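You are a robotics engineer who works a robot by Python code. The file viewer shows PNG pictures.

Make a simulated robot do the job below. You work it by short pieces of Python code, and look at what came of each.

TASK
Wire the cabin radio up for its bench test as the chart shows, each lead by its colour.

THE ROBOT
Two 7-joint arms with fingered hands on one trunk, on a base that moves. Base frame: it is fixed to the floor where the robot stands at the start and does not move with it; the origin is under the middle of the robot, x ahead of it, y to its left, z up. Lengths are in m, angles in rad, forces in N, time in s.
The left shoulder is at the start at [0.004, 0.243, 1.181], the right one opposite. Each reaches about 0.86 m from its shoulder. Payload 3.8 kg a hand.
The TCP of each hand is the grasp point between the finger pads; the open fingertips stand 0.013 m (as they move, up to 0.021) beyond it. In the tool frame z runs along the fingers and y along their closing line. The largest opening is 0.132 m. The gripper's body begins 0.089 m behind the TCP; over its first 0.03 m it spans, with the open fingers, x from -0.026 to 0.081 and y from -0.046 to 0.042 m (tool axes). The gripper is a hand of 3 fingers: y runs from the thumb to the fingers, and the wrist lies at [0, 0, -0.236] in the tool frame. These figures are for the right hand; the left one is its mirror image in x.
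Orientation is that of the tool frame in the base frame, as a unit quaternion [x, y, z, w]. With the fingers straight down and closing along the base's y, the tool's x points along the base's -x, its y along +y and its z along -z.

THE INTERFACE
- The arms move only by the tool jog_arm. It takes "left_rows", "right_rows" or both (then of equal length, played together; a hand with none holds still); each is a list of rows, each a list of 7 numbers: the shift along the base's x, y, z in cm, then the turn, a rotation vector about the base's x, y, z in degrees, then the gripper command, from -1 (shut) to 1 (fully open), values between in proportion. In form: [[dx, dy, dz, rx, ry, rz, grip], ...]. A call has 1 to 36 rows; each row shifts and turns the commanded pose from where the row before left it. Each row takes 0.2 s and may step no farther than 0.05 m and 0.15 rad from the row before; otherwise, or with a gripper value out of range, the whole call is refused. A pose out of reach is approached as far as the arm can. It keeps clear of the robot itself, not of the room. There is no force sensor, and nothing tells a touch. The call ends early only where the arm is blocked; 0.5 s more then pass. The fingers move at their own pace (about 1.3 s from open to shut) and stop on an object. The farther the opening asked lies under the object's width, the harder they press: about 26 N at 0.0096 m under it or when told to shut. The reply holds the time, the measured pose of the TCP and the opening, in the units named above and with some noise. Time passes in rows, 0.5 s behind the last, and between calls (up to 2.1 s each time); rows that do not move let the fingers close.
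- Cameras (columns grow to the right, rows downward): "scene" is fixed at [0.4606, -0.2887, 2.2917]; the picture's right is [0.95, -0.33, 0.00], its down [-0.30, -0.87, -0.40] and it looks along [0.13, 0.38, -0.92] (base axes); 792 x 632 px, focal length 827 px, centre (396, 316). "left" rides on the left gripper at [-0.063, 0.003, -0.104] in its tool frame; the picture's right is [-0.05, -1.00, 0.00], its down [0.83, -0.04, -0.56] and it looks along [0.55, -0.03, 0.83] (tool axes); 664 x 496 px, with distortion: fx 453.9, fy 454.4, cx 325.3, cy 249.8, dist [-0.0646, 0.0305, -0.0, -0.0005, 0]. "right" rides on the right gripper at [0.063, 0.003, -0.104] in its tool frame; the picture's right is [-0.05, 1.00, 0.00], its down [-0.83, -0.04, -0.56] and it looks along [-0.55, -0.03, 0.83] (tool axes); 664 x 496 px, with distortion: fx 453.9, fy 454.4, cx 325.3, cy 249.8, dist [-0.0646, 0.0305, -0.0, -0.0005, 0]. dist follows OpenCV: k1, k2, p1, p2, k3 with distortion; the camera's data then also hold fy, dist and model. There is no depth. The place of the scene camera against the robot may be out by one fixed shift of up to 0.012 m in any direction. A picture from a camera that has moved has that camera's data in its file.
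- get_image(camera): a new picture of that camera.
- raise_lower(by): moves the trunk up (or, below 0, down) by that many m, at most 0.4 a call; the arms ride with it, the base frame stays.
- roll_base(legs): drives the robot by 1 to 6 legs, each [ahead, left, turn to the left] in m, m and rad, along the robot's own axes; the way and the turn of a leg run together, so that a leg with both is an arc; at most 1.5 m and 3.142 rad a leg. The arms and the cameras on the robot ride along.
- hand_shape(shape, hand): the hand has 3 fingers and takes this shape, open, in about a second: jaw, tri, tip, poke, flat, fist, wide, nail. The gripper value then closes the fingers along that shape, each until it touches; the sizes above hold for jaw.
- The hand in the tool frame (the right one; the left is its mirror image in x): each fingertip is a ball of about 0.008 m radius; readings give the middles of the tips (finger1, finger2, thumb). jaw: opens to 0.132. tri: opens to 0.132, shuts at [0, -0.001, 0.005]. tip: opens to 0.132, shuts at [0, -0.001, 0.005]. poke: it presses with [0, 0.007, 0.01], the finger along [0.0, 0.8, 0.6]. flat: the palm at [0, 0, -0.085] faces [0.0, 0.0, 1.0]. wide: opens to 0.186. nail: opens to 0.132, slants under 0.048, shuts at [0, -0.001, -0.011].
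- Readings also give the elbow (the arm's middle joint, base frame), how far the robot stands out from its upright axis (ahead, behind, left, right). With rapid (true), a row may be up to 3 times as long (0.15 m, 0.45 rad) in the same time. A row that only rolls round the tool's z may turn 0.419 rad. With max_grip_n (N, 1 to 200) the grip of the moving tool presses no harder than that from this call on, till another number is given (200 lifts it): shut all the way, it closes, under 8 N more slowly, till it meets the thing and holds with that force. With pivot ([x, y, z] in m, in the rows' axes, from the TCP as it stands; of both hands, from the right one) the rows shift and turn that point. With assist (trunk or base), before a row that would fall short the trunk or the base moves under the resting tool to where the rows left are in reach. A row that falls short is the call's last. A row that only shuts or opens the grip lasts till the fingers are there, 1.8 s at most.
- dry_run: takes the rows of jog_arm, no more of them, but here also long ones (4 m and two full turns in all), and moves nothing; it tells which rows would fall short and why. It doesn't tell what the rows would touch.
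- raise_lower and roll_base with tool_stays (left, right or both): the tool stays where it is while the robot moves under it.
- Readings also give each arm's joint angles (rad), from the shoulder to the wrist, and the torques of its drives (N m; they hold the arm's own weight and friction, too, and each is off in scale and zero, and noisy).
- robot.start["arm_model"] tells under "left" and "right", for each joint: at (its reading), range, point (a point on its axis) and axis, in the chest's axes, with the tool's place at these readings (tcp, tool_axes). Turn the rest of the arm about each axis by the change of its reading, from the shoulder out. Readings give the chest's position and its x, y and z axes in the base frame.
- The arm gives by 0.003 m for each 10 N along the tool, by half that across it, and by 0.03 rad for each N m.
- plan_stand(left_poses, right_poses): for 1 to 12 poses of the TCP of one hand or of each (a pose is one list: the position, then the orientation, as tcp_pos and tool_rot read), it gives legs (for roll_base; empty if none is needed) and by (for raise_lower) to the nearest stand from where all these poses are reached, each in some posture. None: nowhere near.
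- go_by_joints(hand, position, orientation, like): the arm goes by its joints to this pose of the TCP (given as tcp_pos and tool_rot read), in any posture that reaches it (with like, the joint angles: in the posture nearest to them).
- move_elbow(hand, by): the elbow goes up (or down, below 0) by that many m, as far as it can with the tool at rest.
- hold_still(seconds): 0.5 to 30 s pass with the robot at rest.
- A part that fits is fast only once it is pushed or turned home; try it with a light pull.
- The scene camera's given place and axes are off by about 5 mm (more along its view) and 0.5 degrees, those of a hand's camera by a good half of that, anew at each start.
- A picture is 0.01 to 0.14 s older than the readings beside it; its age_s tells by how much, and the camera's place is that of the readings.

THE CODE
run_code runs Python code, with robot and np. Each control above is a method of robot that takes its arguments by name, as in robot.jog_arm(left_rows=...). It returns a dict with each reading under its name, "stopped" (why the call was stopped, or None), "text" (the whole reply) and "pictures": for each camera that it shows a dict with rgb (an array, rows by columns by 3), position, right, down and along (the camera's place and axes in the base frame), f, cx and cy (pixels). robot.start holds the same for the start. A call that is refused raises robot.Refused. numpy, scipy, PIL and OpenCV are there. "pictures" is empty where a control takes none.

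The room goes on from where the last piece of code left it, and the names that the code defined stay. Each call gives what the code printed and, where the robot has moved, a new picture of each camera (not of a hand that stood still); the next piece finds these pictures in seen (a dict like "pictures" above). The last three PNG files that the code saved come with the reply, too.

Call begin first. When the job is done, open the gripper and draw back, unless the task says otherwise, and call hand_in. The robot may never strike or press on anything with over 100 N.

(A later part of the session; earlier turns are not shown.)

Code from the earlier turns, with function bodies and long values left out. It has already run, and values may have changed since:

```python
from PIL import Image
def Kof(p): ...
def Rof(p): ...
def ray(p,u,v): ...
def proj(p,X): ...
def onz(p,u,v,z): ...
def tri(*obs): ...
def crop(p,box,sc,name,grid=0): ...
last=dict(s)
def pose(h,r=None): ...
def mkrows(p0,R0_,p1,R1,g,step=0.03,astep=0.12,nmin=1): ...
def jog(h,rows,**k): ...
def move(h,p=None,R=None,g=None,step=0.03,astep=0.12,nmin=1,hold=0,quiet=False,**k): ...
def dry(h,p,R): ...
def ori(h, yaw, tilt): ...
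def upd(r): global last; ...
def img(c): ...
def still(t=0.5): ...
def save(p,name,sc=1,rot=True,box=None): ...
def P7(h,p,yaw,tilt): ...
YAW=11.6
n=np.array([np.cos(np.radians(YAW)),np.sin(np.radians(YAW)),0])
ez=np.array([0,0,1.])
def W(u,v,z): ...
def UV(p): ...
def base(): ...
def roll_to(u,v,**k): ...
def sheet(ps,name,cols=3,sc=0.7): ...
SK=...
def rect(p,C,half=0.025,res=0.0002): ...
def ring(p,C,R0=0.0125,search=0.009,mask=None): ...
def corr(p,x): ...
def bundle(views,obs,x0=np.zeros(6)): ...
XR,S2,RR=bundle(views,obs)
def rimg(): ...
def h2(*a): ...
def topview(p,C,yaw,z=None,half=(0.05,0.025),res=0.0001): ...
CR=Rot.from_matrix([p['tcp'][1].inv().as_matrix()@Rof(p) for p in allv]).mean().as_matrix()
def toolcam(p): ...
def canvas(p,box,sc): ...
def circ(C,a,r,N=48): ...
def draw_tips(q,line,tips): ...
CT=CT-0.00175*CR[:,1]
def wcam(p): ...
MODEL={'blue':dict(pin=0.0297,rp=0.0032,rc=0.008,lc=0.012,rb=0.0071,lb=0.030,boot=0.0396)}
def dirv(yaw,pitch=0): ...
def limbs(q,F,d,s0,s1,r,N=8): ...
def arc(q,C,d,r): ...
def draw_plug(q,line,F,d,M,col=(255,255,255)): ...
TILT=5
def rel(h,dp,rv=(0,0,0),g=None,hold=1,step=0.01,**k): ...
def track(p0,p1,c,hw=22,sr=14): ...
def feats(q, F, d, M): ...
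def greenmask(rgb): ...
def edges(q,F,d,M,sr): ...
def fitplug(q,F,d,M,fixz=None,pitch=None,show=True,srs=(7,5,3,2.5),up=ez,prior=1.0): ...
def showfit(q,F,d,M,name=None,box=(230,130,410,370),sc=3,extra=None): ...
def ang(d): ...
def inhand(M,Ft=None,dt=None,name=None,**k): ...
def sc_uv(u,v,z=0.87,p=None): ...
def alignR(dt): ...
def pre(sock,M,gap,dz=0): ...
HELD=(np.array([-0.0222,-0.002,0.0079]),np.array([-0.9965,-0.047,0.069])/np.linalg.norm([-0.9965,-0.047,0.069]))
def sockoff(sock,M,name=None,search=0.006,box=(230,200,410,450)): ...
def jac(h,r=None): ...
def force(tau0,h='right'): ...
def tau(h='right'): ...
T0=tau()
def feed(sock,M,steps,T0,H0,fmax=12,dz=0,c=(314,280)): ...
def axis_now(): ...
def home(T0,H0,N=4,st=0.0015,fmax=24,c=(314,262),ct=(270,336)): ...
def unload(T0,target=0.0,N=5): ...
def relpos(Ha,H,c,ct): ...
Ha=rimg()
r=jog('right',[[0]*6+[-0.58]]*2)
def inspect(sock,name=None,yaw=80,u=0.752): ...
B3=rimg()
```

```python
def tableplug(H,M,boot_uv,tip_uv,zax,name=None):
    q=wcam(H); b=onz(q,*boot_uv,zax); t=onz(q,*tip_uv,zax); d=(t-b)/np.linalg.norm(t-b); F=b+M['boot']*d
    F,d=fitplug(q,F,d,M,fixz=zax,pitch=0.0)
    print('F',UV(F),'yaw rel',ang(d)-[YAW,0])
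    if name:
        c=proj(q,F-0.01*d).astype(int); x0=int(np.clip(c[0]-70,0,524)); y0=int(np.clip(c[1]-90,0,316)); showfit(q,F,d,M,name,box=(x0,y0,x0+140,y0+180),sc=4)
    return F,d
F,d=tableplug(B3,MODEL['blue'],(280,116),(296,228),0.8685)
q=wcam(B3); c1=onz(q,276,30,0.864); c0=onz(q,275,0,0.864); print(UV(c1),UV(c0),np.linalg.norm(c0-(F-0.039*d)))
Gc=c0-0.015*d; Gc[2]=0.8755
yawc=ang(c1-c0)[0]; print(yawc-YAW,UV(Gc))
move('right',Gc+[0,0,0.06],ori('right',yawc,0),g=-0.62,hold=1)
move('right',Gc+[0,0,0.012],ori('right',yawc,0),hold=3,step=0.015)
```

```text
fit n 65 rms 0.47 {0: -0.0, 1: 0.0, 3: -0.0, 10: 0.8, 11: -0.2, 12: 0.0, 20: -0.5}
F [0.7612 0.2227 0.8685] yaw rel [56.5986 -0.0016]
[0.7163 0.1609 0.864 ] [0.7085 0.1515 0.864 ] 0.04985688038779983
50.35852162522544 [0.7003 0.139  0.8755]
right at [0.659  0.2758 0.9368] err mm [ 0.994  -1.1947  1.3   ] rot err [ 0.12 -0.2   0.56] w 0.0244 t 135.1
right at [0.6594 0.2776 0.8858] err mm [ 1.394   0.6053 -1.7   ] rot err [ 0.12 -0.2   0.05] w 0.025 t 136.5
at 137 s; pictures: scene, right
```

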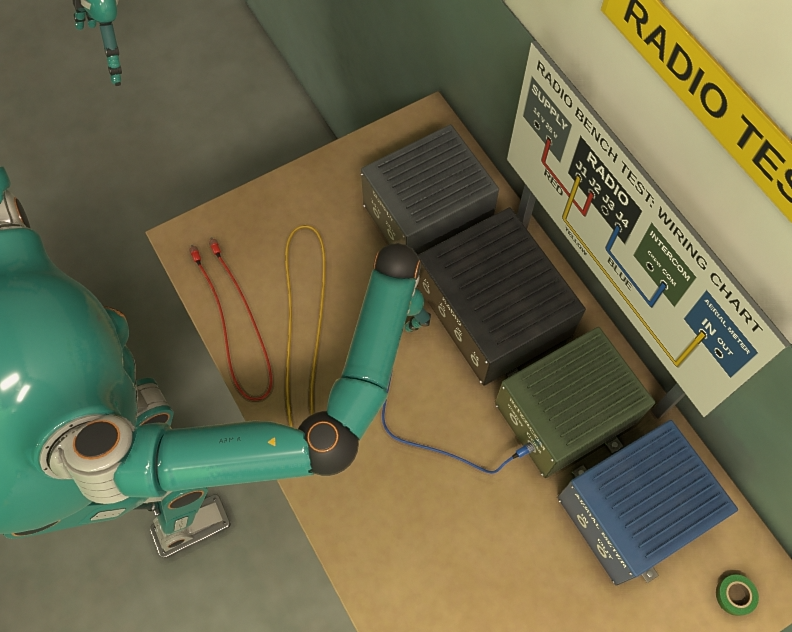

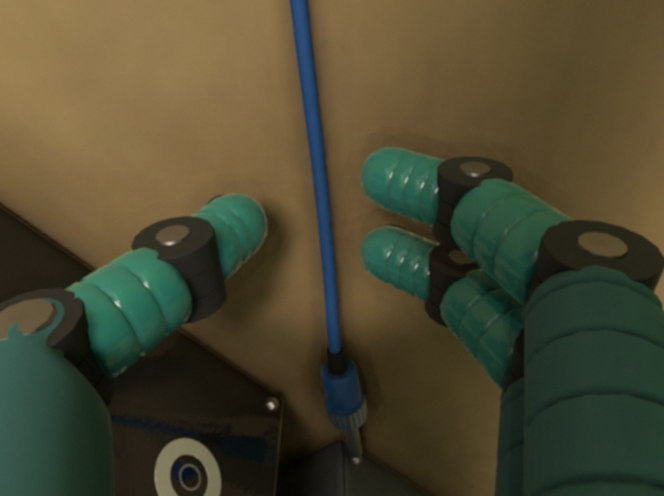

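```python
def touchdown(maxd=0.008,st=0.001,thr=1.6):
    T=tau()
    for i in range(int(round(maxd/st))):
        rel('right',[0,0,-st]); f=force(T)
        print('  down',i+1,'z',pose('right')[0][2],'F',f.round(1))
        if f[2]<-thr: return True
    return False
rel('right',W(-0.001,0.001,-0.007)); rel('right',[0,0,-0.001])
touchdown()
r=jog('right',[[0]*6+[-1]]*2,max_grip_n=12); print(r['right_width'],r['right_fingertips'])
Ha=rimg()
rel('right',W(-0.012,-0.008,0.002))
save(Ha,'a.png')
```

```text
down 1 z 0.8781 F [-0.8 -0.1  1. ]
  down 2 z 0.8758 F [-0.2 -0.1  0.9]
  down 3 z 0.875 F [-0.2  0.2  0.8]
  down 4 z 0.8749 F [-0.5  0.3  0.9]
  down 5 z 0.8752 F [-0.7  0.2  0.8]
  down 6 z 0.875 F [-1.2 -0.9 -0.9]
  down 7 z 0.8749 F [-0.4 -0.2 -2.8]
0.0054 [[0.0116, 0.0113, 0.0051], [-0.0122, 0.01, 0.0047], [-0.0001, -0.0133, 0.005]]
at 144 s; pictures: scene, right, a.png
```

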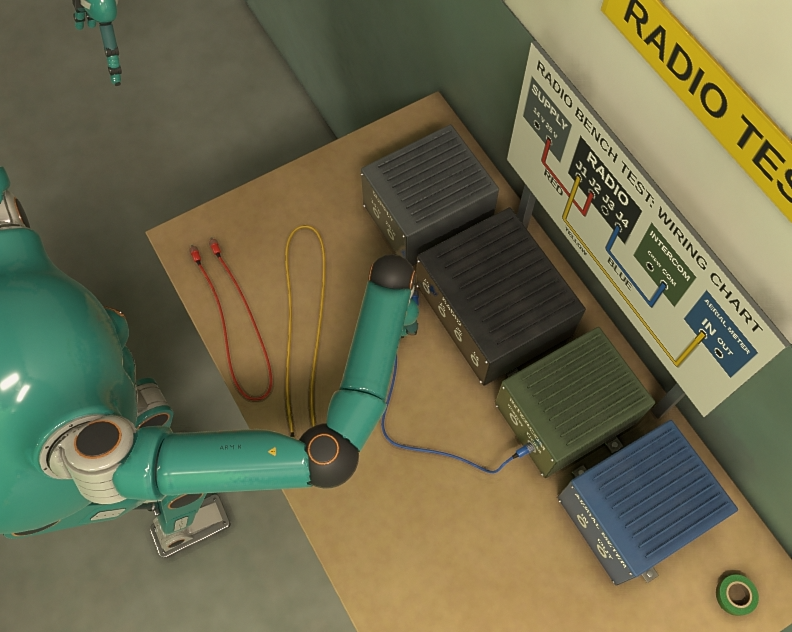

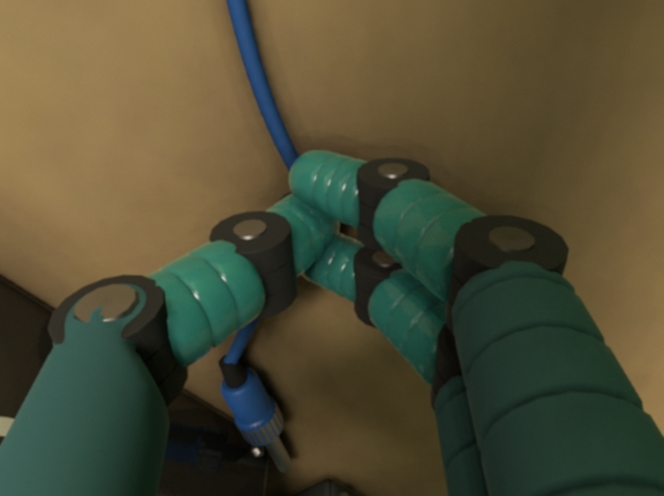

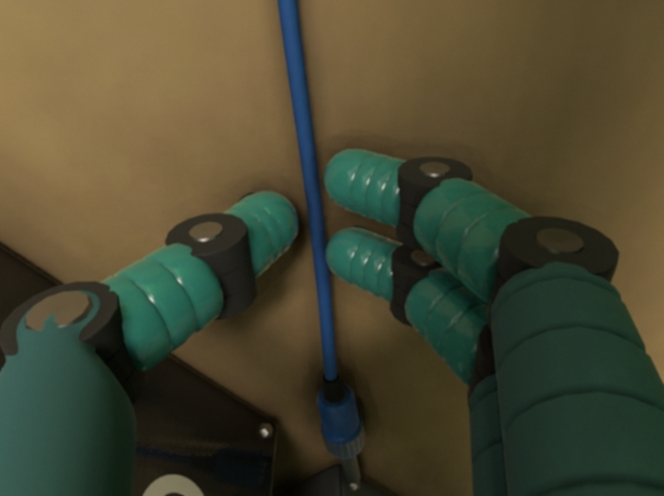

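```python
print(last['right_width'],last['right_fingertips'])
rel('right',W(-0.06,-0.02,0.0),step=0.008)
print(last['right_width'],UV(pose('right')[0]))
```

```text
0.0 [[0.0126, 0.0018, 0.0058], [-0.0116, 0.0009, 0.0061], [-0.0003, -0.0019, 0.0049]]
0.0 [0.6274 0.1115 0.8749]
at 146 s; pictures: scene, right
```

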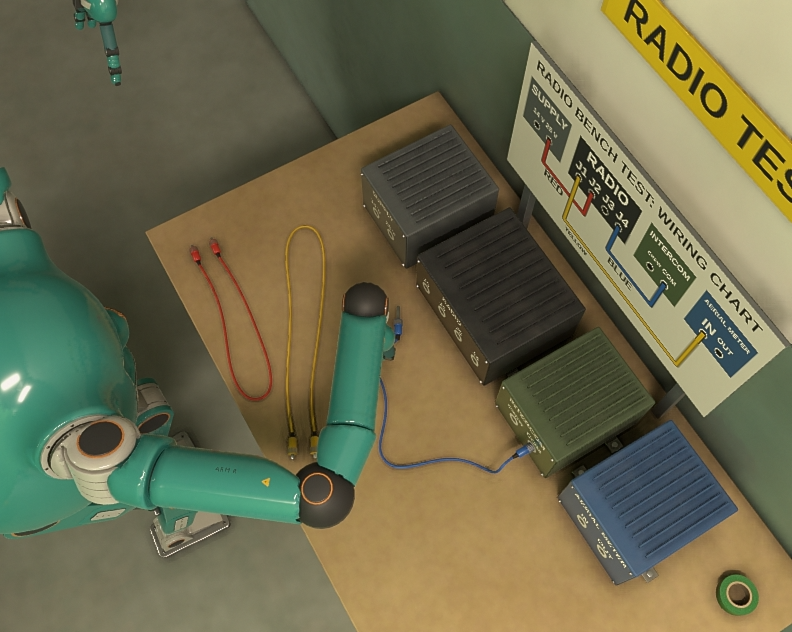

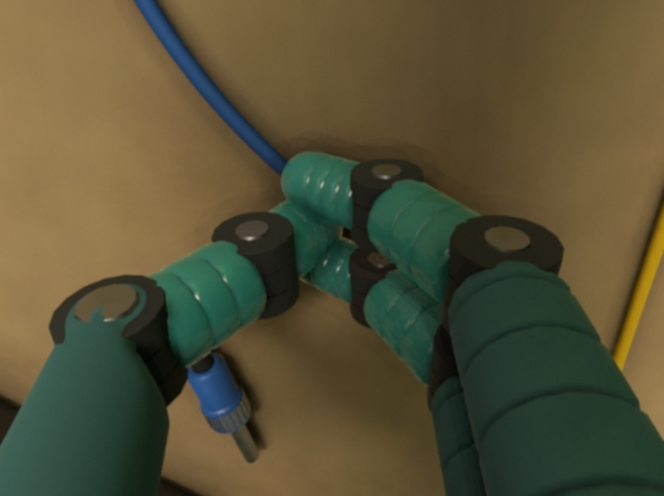

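```python
jog('right',[[0]*6+[-0.5]]*2)
rel('right',[0,0,0.03])
move('right',W(0.675,0.15,0.94),ori('right',YAW+50,5),hold=3)
B4=rimg()
```

```text
right at [0.6289 0.2802 0.9406] err mm [-2.1516 -2.4639  0.6   ] rot err [-0.02  0.18 -0.04] w 0.0326 t 149.6
at 150 s; pictures: scene, right
```

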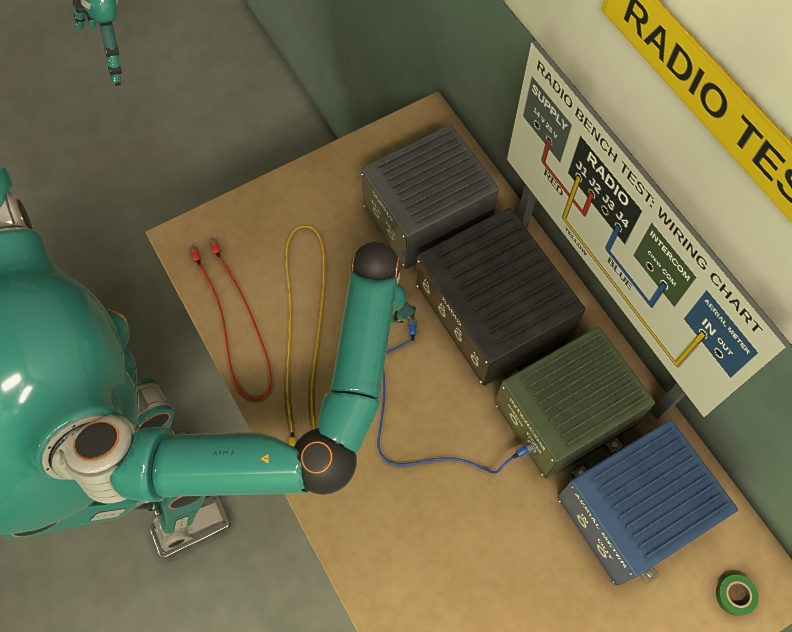

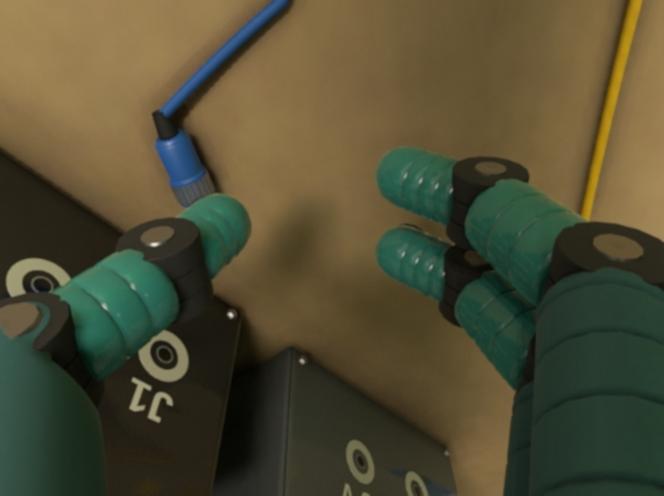

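```python
move('right',W(0.695,0.135,0.965),ori('right',YAW+62,5),hold=3)
B5=rimg(); q=wcam(B5)
b=onz(wcam(B4),156,112,0.8685); f_=onz(wcam(B4),195,199,0.8685); d=(f_-b)/np.linalg.norm(f_-b)
F,d=tableplug(B5,MODEL['blue'],proj(q,b),proj(q,b+0.069*d),0.8685,'a.png')
def clearance(F,d,s0=0.0225):
    G=F-s0*d; l=np.cross(ez,d)
    pts=[G-0.062*l+0.008*d,G-0.062*l-0.014*d,G+0.058*l+0.02*d,G+0.058*l-0.026*d,G-0.09*d+0.025*l,G-0.09*d-0.025*l]
    return 0.779-max(p@n for p in pts)
print('clearance to panels',clearance(F,d))
```

```text
right at [0.6548 0.2737 0.9649] err mm [ 1.1407  1.7082 -0.1   ] rot err [-0.   -0.01 -0.2 ] w 0.0326 t 150.7
fit n 63 rms 0.4 {0: -0.0, 1: 0.1, 3: 0.1, 10: 0.6, 11: -0.7, 12: -0.2, 20: 0.0}
F [0.7345 0.1385 0.8685] yaw rel [59.4339  0.0133]
clearance to panels -0.0015207880960587117
at 151 s; pictures: scene, right, a.png
```

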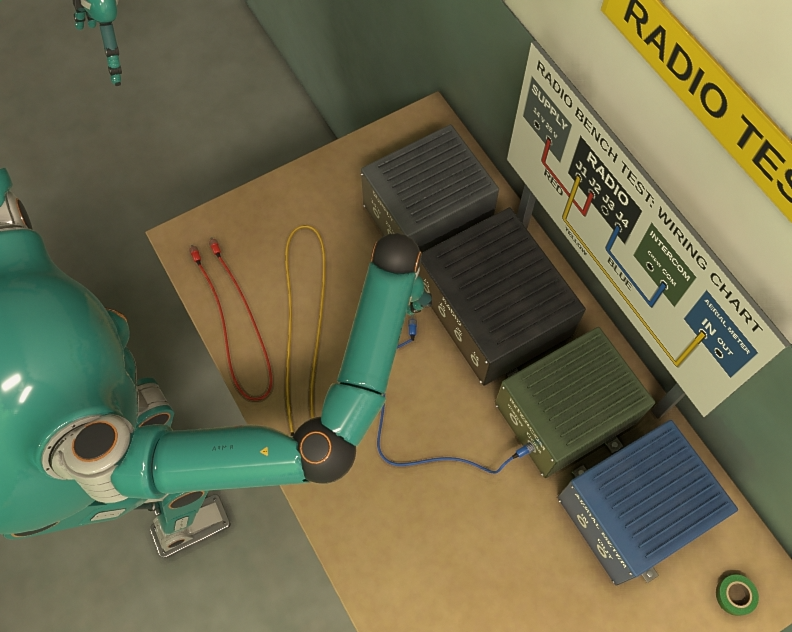

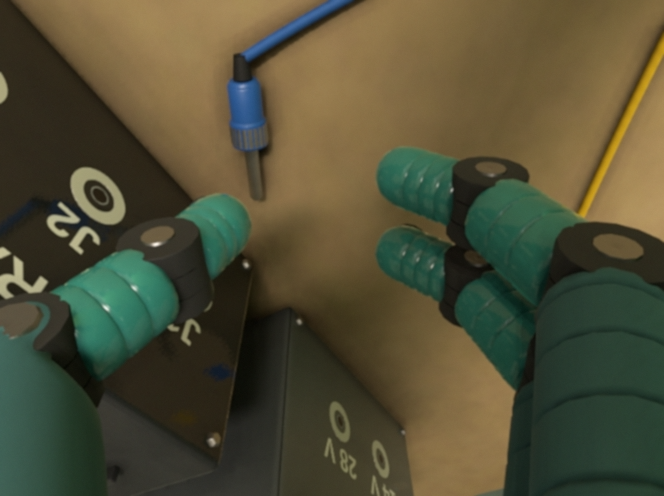

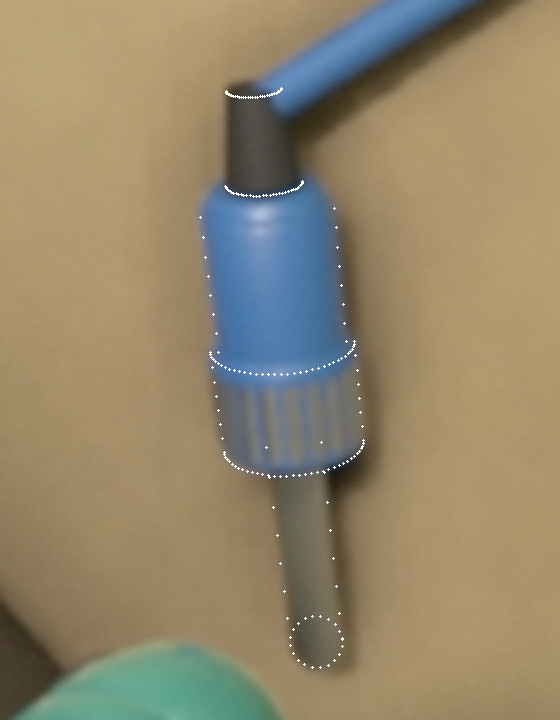

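```python
yw=YAW+44
G=F-0.0225*d+W(-0.001,0.001,0); G[2]=0.8765
print(clearance(G+0.0225*dirv(yw),dirv(yw)))
move('right',G+[0,0,0.09],ori('right',yw,TILT),g=-0.57,hold=1)
move('right',G+[0,0,0.025],ori('right',yw,TILT),hold=2,step=0.012)
def hoverfix(F,d,M,zax,s0,lat=0.0,yw=None):
    # refit the plug from here, return the horizontal shift that puts the TCP over the grasp point
    H=rimg(); q=wcam(H); F1,d1=fitplug(q,F,d,M,fixz=zax,pitch=0.0); t,R=H['tcp']
    G=F1-s0*d1+lat*np.cross(ez,d1); e=G-t
    print('shift',(UV(e)*1000).round(1),'yaw diff',round(ang(d1)[0]-ang(R.apply([-1,0,0]))[0],1))
    return e,F1,d1,q
e,F1,d1,q=hoverfix(F,d,MODEL['blue'],0.8685,0.0225,0.001)
rel('right',[e[0],e[1],0.8765+0.003-pose('right')[0][2]],step=0.008)
print(force(tau()),pose('right')[0])
```

```text
0.008108608367869752
right at [0.681  0.2628 0.9648] err mm [-2.1605 -0.0871 -1.7   ] rot err [-0.16 -0.26 -0.28] w 0.0268 t 151.7
right at [0.685  0.2627 0.9023] err mm [ 1.8395 -0.1871  0.8   ] rot err [0.13 0.13 0.41] w 0.0273 t 153.5
fit n 65 rms 0.6 {0: 0.0, 1: 0.0, 3: 0.0, 10: 0.8, 11: -0.2, 12: -1.4, 20: 0.3}
shift [ -2.2   0.6 -33.8] yaw diff 15.2
[0. 0. 0.] [0.6829 0.2626 0.8791]
at 154 s; pictures: scene, right
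```

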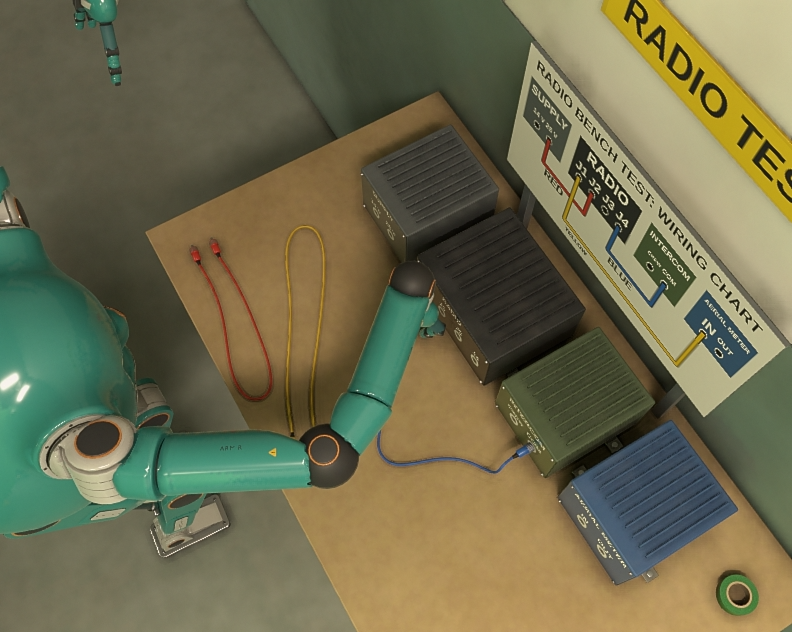

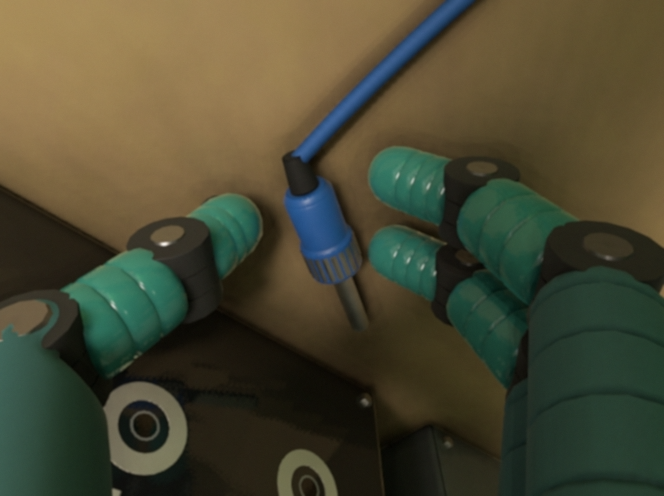

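```python
rel('right',[0,0,-0.003])
e,F1,d1,q=hoverfix(F1,d1,MODEL['blue'],0.8685,0.022,0.0)
print(pose('right')[0])
r=jog('right',[[0]*6+[-1]]*3,max_grip_n=6); print(r['right_width'],r['right_fingertips'])
r=jog('right',[[0]*6+[-1]]*3,max_grip_n=14); print(r['right_width'],r['right_fingertips'])
HELD0=HELD
HELD=inhand(MODEL['blue'],*HELD0,name='a.png',srs=(12,9,7,5,3,2.5))
```

```text
fit n 65 rms 0.55 {0: -0.1, 1: 0.1, 3: -0.0, 10: 0.2, 11: -0.4, 12: -1.3, 20: 0.2}
shift [ 0.2  0.  -7.4] yaw diff 15.2
[0.6841 0.263  0.8759]
0.0108 [[0.012, 0.01, 0.0052], [-0.0116, 0.0129, 0.0048], [-0.0006, -0.0138, 0.0045]]
0.0101 [[0.0128, 0.0098, 0.0049], [-0.0116, 0.0129, 0.0048], [-0.0006, -0.0138, 0.0045]]
fit n 49 rms 0.45 {0: -0.3, 1: -0.0, 3: 0.1, 10: -0.0, 11: -0.0, 12: -0.3, 20: 0.0}
in hand F [-20.8039  -0.6707   7.2245] d [-0.993   0.016   0.1172] world [45.3423 -1.6443] w 0.0101
at 157 s; pictures: scene, right, a.png
```

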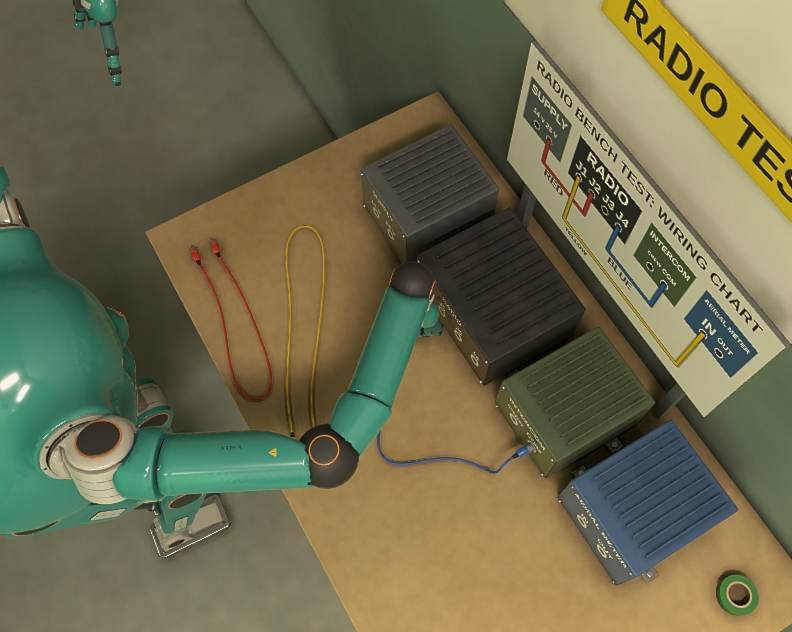

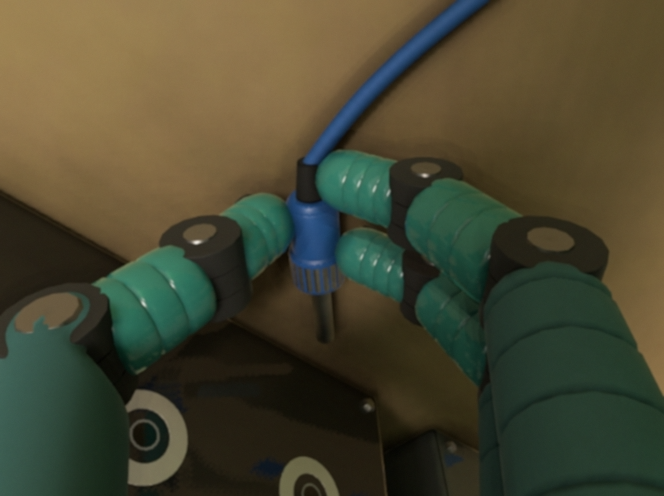

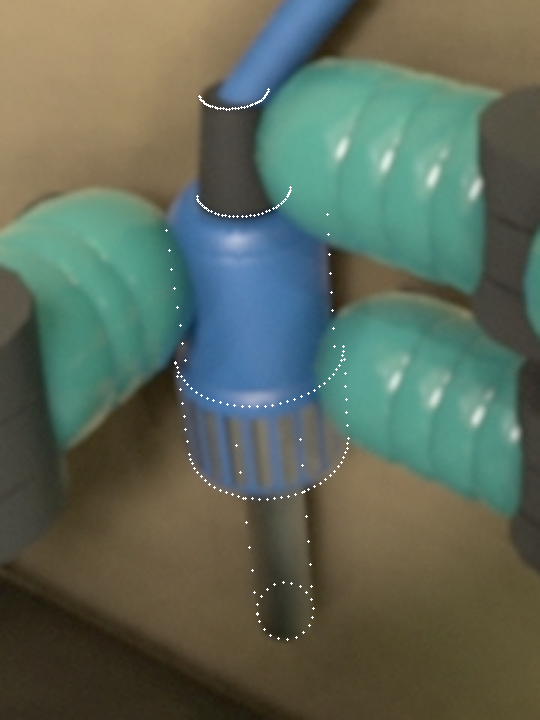

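```python
rel('right',W(-0.01,0,0.012),step=0.006)
jog('right',[[0]*6+[-1]]*3,max_grip_n=40)
fits=[]
rel('right',W(-0.03,0,0.02),hold=2); fits.append(inhand(MODEL['blue']))
move('right',W(0.65,0.06,0.925),ori('right',YAW+10,5),step=0.02,hold=2); HELD=fits[-1]; fits.append(inhand(MODEL['blue']))
move('right',W(0.66,0.0,0.92),ori('right',YAW,5),step=0.02,hold=2); HELD=fits[-1]; fits.append(inhand(MODEL['blue'],name='a.png'))
```

```text
fit n 47 rms 0.61 {0: 0.5, 1: -0.7, 3: 0.0, 10: 0.2, 11: 0.2, 12: -0.5, 20: -0.0}
in hand F [-20.9925  -1.0294   8.4583] d [-0.9925  0.0016  0.1221] world [44.5186 -1.9269] w 0.0086
right at [0.6243 0.1879 0.9251] err mm [-0.3592 -1.5752  0.1   ] rot err [ 0.09  0.12 -0.37] w 0.0068 t 162.4
fit n 47 rms 0.54 {0: 0.0, 1: -0.3, 3: 0.0, 10: 0.2, 11: -0.0, 12: -1.0, 20: -0.0}
in hand F [-23.2058  -1.7699  13.0394] d [-0.9938  0.0033  0.1113] world [ 9.821  -1.4704] w 0.0068
right at [0.6471 0.1322 0.9205] err mm [ 0.5803 -0.5114  0.5   ] rot err [-0.07  0.03  0.47] w 0.0063 t 163.5
fit n 49 rms 0.62 {0: 0.2, 1: -0.4, 3: -0.0, 10: 0.3, 11: -0.0, 12: -0.7, 20: -0.0}
in hand F [-22.9933  -1.7751  12.8275] d [-0.9934  0.0062  0.1149] world [ 0.8256 -1.6475] w 0.0063
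at 164 s; pictures: scene, right, a.png
```

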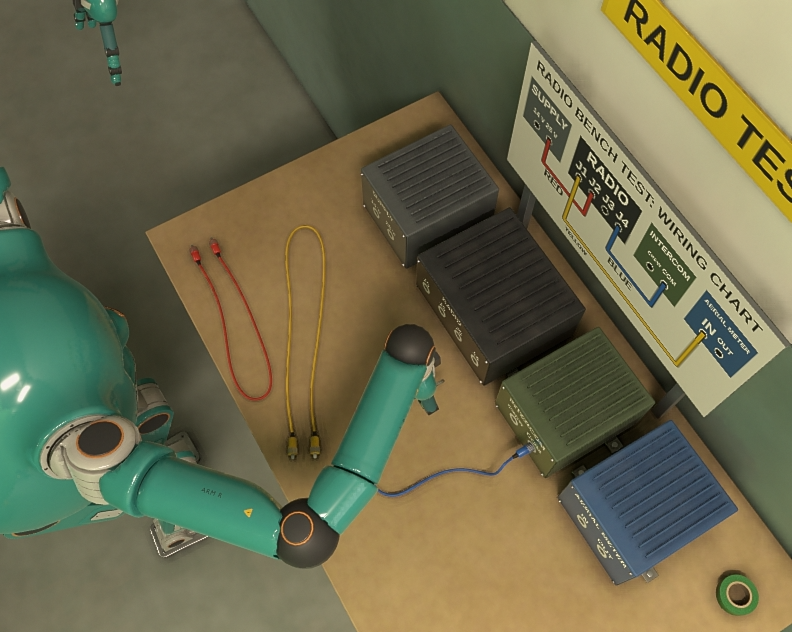

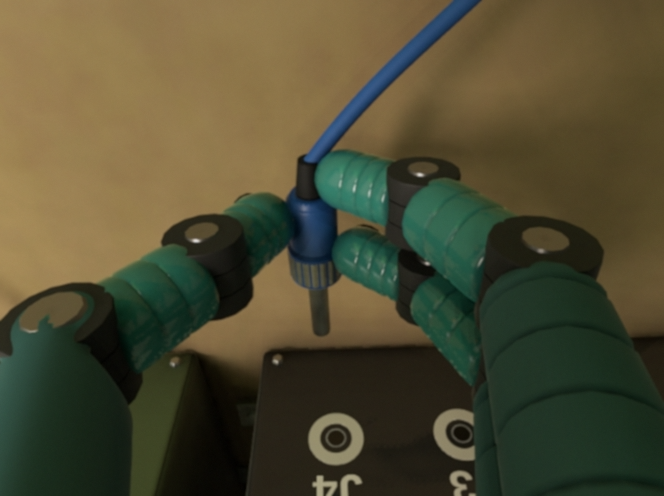

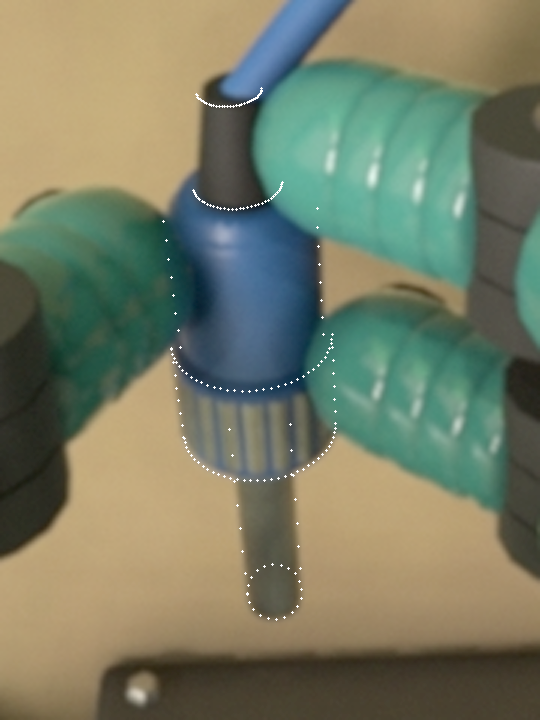

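```python
HELD=fits[-1]
t,R=pose('right'); Fw=t+R.apply(HELD[0]); dz=0.8695-Fw[2]
rel('right',[0,0,dz],step=0.01,max_grip_n=12)
print(last['right_width'],pose('right')[0])
t,R=pose('right'); F=t+R.apply(HELD[0]); d=R.apply(HELD[1]); d[2]=0; d/=np.linalg.norm(d); F[2]=0.8685
r=jog('right',[[0]*6+[-0.64]]*3); print(r['right_width'])
e,F1,d1,q=hoverfix(F,d,MODEL['blue'],0.8685,0.022,0.0)
showfit(q,F1,d1,MODEL['blue'],'a.png')
```

```text
0.0063 [0.6457 0.1347 0.8799]
0.0241
fit n 64 rms 0.74 {0: -0.2, 1: 0.2, 3: -0.0, 10: 0.5, 11: -0.0, 12: -0.8, 20: -0.8}
shift [  1.2  -0.7 -11.5] yaw diff -2.5
at 167 s; pictures: scene, right, a.png
```

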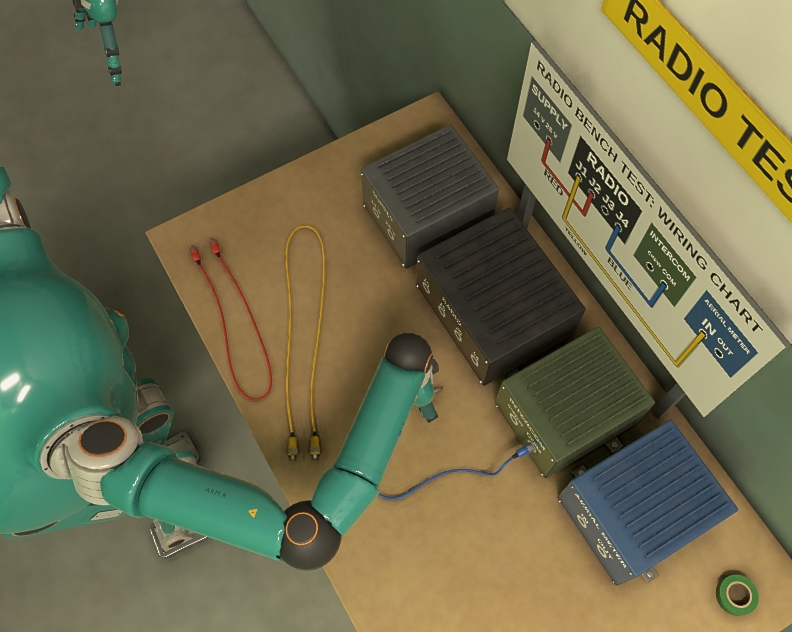

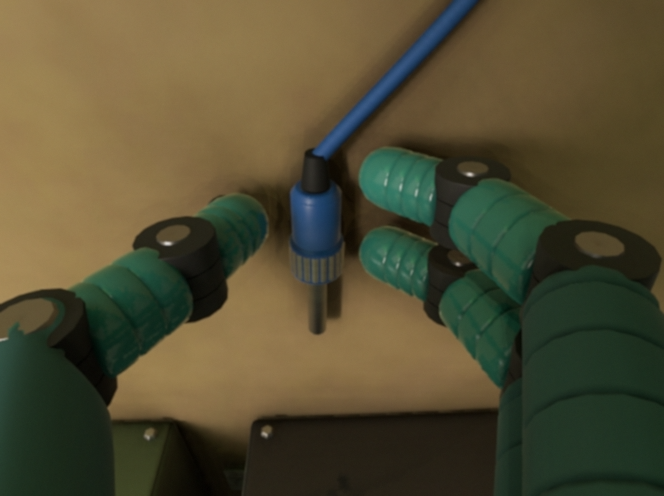

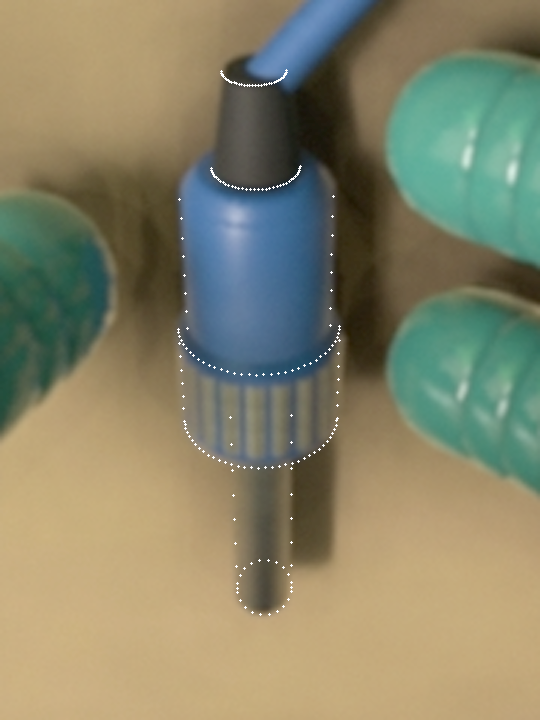

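```python
TILT=4
t,R=pose('right'); rv=np.degrees((ori('right',YAW,TILT)*R.inv()).as_rotvec())
rel('right',[e[0],e[1],0.8775-t[2]],rv)
touchdown(maxd=0.006,thr=1.0)
rel('right',[0,0,0.001])
e,F1,d1,q=hoverfix(F1,d1,MODEL['blue'],0.8685,0.022,0.0)
r=jog('right',[[0]*6+[-1]]*4,max_grip_n=12); print(r['right_width'],r['right_fingertips'])
HELD=inhand(MODEL['blue'],*HELD0,srs=(12,9,7,5,3,2.5))
rel('right',[0,0,0.012],step=0.006); rel('right',[0,0,0.028],hold=2)
fits=[inhand(MODEL['blue'],name='a.png')]
```

```text
down 1 z 0.8768 F [-0.3  0.3  0.2]
  down 2 z 0.8751 F [-0.1  0.6 -0.7]
  down 3 z 0.8748 F [-0.8  0.2 -1.3]
fit n 64 rms 0.71 {0: -0.1, 1: 0.1, 3: 0.0, 10: 0.3, 11: 0.2, 12: -0.7, 20: -1.0}
shift [ 0.2  0.9 -6.3] yaw diff -2.6
0.0079 [[0.012, 0.0105, 0.0047], [-0.0124, 0.0124, 0.0045], [-0.0001, -0.0131, 0.0045]]
fit n 48 rms 0.58 {0: -0.4, 1: 0.0, 3: 0.0, 10: 0.0, 11: 0.3, 12: -0.7, 20: -0.0}
in hand F [-20.3369  -1.7334   6.8825] d [-0.9913 -0.0842  0.1008] world [-4.7337 -1.5398] w 0.0079
fit n 49 rms 0.59 {0: 0.2, 1: -0.4, 3: -0.1, 10: 0.2, 11: 0.2, 12: -1.1, 20: -0.0}
in hand F [-21.7632  -2.0146   9.4092] d [-0.9929 -0.076   0.0913] world [-4.2542 -0.9944] w 0.0077
at 173 s; pictures: scene, right, a.png
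```

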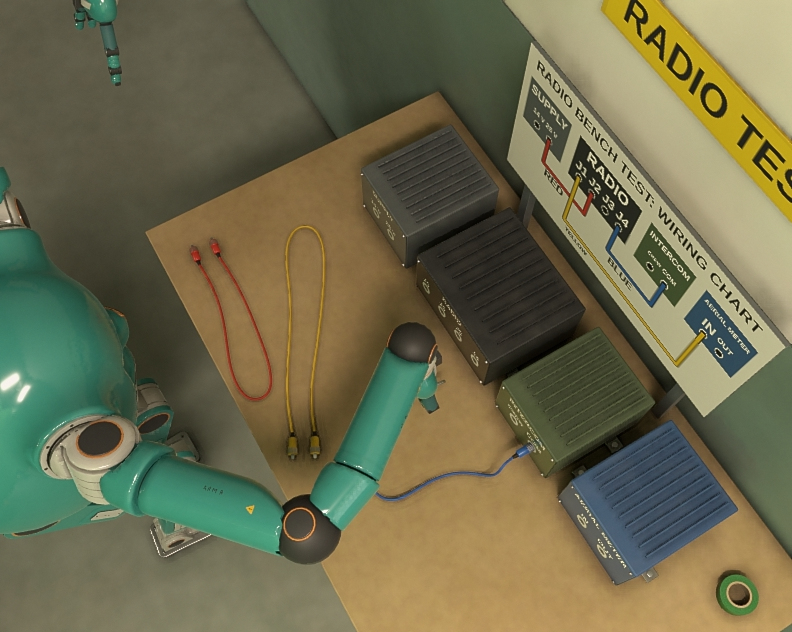

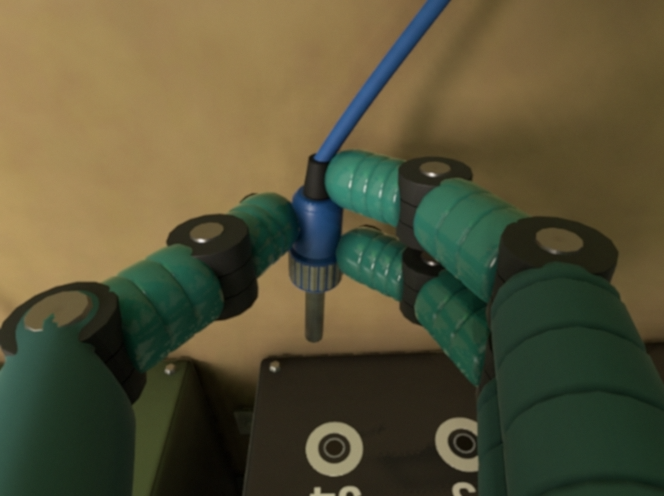

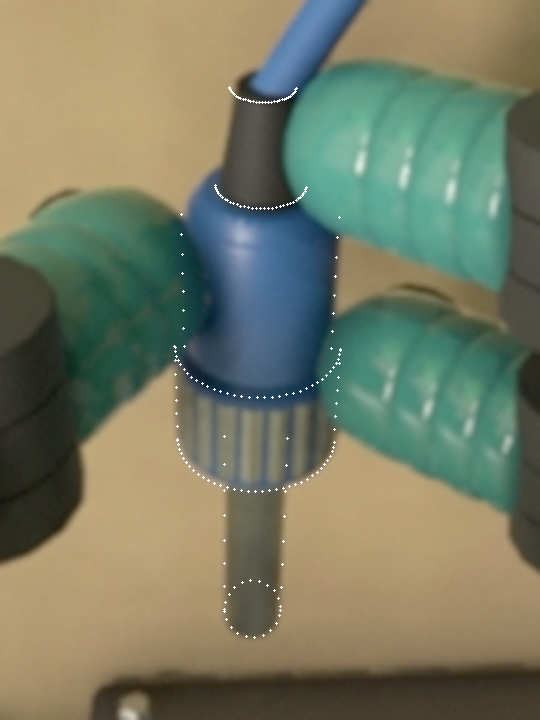

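```python
HELD=fits[-1]; Hs=rimg()
P_,R_=pre('J4',MODEL['blue'],0.035); print(UV(P_))
move('right',P_,R_,step=0.015,hold=2); H=rimg(); print('creep',track(Hs,H,(315,262),hw=14,sr=10),last['right_width'])
fits+= [inhand(MODEL['blue']),inhand(MODEL['blue'])]
def avg(fs):
    F=np.mean([f[0] for f in fs],0); d=np.mean([f[1] for f in fs],0); return F,d/np.linalg.norm(d)
HELD=avg(fits)
a,b,H=sockoff('J4',MODEL['blue']); e=(a+b)/2
rel('right',W(e[0]-0.012,e[1],e[2]),hold=2)
a,b,H=sockoff('J4',MODEL['blue'],'a.png'); print('creep',track(Hs,H,(315,262),hw=14,sr=10),last['right_width'])
```

```text
[0.6925 0.0017 0.9204]
right at [0.6755 0.1406 0.9199] err mm [-2.4607 -0.3376 -0.5493] rot err [ 0.33  0.21 -0.17] w 0.0077 t 173.4
creep [0.   0.25] 0.0077
fit n 48 rms 0.68 {0: 0.3, 1: -0.3, 3: -0.1, 10: 0.2, 11: -0.0, 12: -1.8, 20: -0.0}
in hand F [-22.2993  -2.1213   9.8542] d [-0.9934 -0.0837  0.0786] world [-0.6143  0.5846] w 0.0077
fit n 48 rms 0.75 {0: 0.2, 1: -0.5, 3: -0.2, 10: 0.3, 11: -0.1, 12: -2.1, 20: -0.1}
in hand F [-22.591   -2.1627  10.2337] d [-0.9936 -0.0847  0.0746] world [-0.676   0.8159] w 0.0077
ring inl 72 r 12.19 off(plane) [34.6 -0.2  1.5] off(radius) [36.6 -0.2  0.2] axis [-0.4  0.4] tcp [690.    1.9 919.9]
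ring inl 67 r 12.17 off(plane) [11.9  0.2  0.2] off(radius) [13.9  0.2 -1.3] axis [-0.4  0.4] tcp [712.9   2.1 920.6]
creep [0.25 0.25] 0.0077
at 175 s; pictures: scene, right, a.png
```

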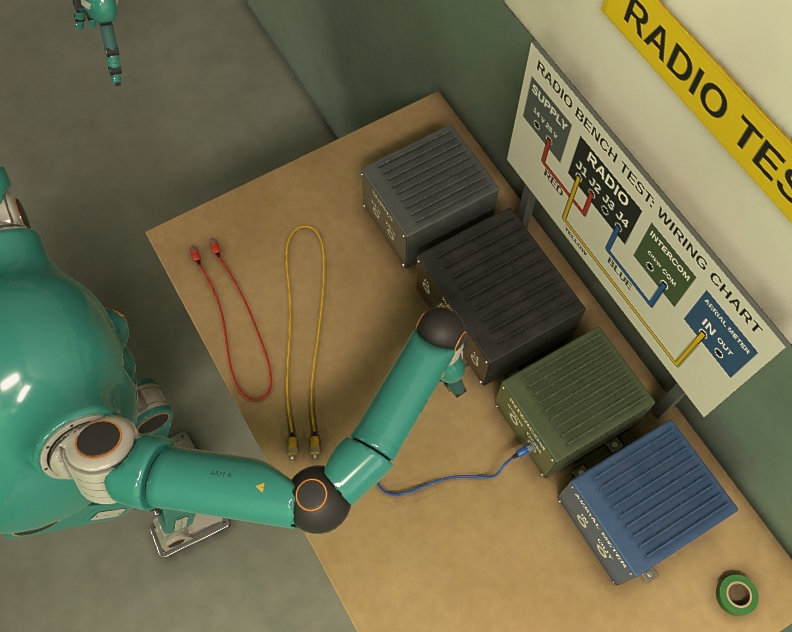

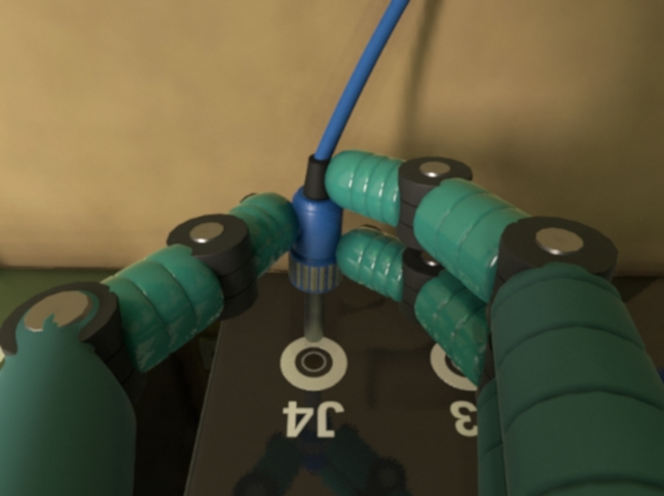

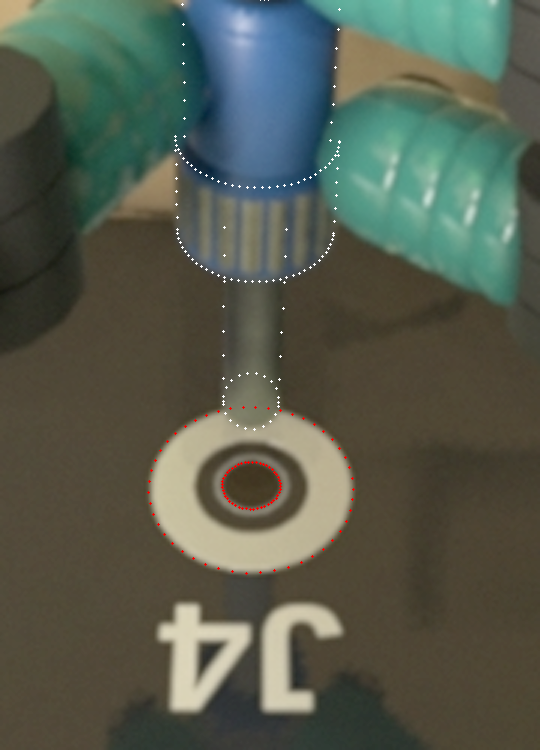

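```python
rel('right',W(0.008,0.0002,-0.0005),hold=2,step=0.004)
T0=tau(); H0=rimg(); ims=[]
f=feed('J4',MODEL['blue'],[0.002]*4+[0.003],T0,H0,fmax=4,c=(315,260))
sheet(ims,'a.png',cols=5,sc=0.9)
```

```text
0 step 2.0 tcp [723.5   1.7 920.4] F [-0.7 -0.4  0. ] slip [0. 0.] gap [31.4 -0.2  0.6] [313. 344.] 65 w 0.0077
1 step 2.0 tcp [727.1   1.6 918.8] F [-0.5 -0.5 -0.4] slip [0. 0.] gap [28.8  0.   0.9] [313.7 339.7] 65 w 0.0077
2 step 2.0 tcp [727.5   2.  919.1] F [-0.4 -0.4  0.8] slip [0. 0.] gap [28.   0.1 -0. ] [314.1 336.2] 62 w 0.0077
3 step 2.0 tcp [728.5   0.6 919.4] F [-0.6 -0.   0.2] slip [0. 0.] gap [25.1 -0.1  1.3] [313.5 333.5] 63 w 0.0077
4 step 3.0 tcp [733.1   1.2 919.5] F [-0.1 -0.1 -0.2] slip [0.25 0.  ] gap [21.8  0.1  1.4] [314.4 327. ] 60 w 0.0076
at 179 s; pictures: scene, right, a.png
```

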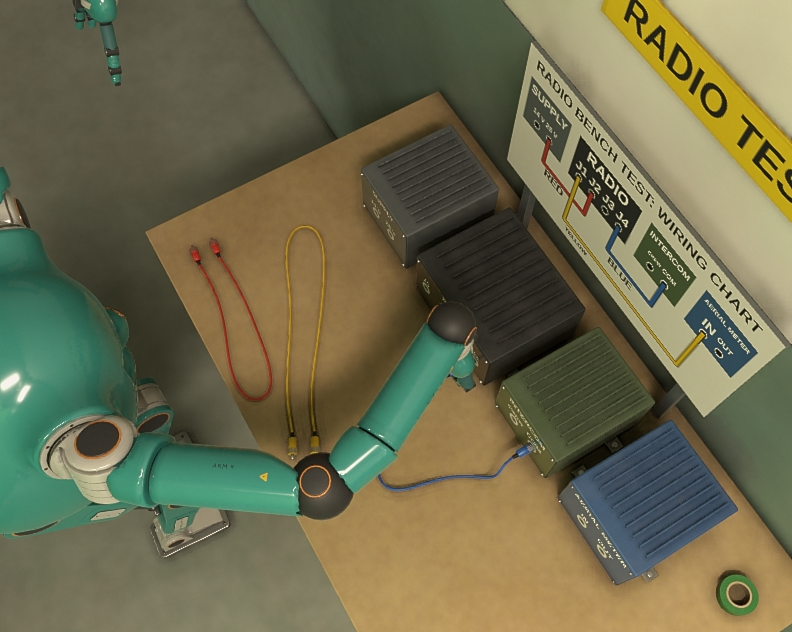

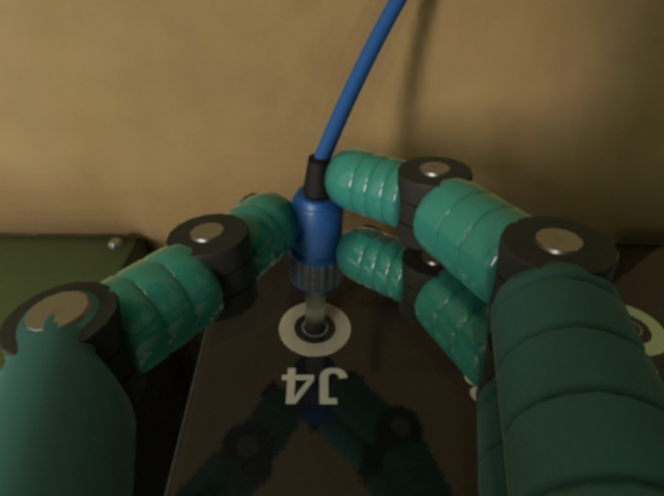

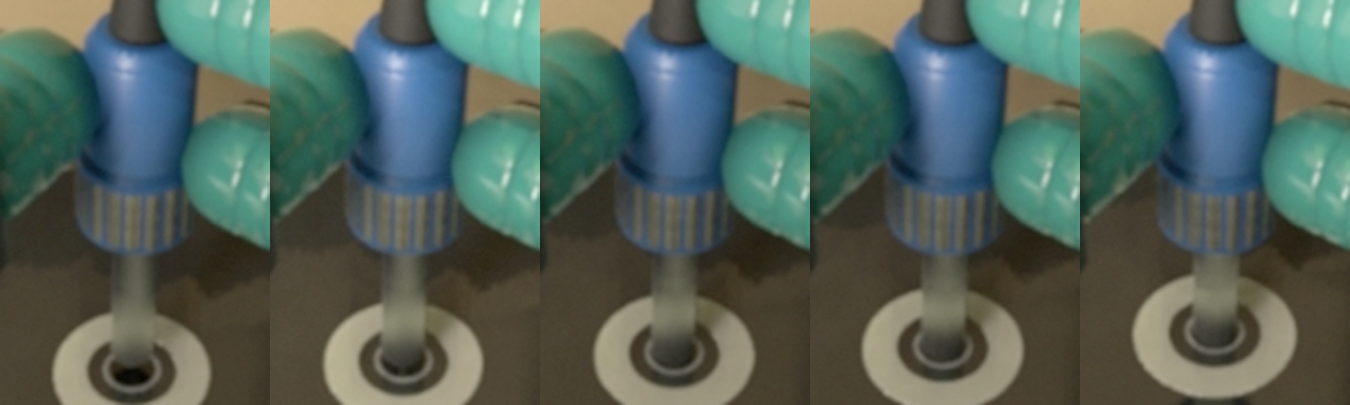

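```python
def feed(sock,M,steps,T0,H0,fmax=12,dz=0,c=(314,280),smax=5):
    for i,st in enumerate(steps):
        r=rel('right',W(st,0,dz if i==0 else 0),hold=1); H=rimg(); f=force(T0)
        o=ring(H,SK[sock],R0=RR,search=0.003); sl=track(H0,H,c,hw=14,sr=10)
        Rc=Rof(H); F=H['position']+Rc@(CR.T@(HELD[0]-CT))
        print(i,'tcp',(UV(pose('right')[0])*1000).round(1),'F',f.round(1),'slip',sl,'gap',(UV(o['C']-F)*1000).round(1) if o else None,o['inl'] if o else '','w',r['right_width'])
        ims.append(canvas(H,(255,180,375,360),2.5)[0])
        if np.linalg.norm(f)>fmax or r.get('stopped') or np.abs(sl).max()>smax: break
    return f
ims=[]
f=feed('J4',MODEL['blue'],[0.003],T0,H0,fmax=4,c=(315,260))
jog('right',[[0]*6+[-1]]*2,max_grip_n=20)
f=feed('J4',MODEL['blue'],[0.003]*6,T0,H0,fmax=17,c=(315,260))
sheet(ims[-5:],'a.png',cols=5,sc=0.9)
```

```text
0 tcp [736.    1.4 919.9] F [ 0.9 -0.5 -0.6] slip [ 0.   -0.25] gap [20.2 -0.2 -0.2] 61 w 0.0076
0 tcp [739.3   1.6 920. ] F [ 4.1 -0.2 -0.3] slip [ 2.  -1.5] gap [18.6  0.  -0.7] 62 w 0.0073
1 tcp [738.6   1.3 920. ] F [ 3.3  0.2 -0. ] slip [ 2.   -1.25] gap [13.8 -0.1  1.8] 57 w 0.0073
2 tcp [742.9   1.  919.9] F [3.9 0.4 0.2] slip [ 2.  -1.5] gap [12.6 -0.1  0.1] 54 w 0.0073
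3 tcp [744.1   0.9 920.6] F [ 5.9  0.2 -0.3] slip [ 2.25 -1.75] gap [10.8  0.1  0.7] 55 w 0.0073
4 tcp [747.5   1.4 920.5] F [12.3  0.  -1. ] slip [ 2.75 -2.75] gap [9.2 0.4 0.6] 51 w 0.0074
5 tcp [749.6   1.1 920.3] F [10.9  0.1 -1.2] slip [ 2.75 -2.75] gap [5.3 0.4 0.9] 38 w 0.0074
at 183 s; pictures: scene, right, a.png
```

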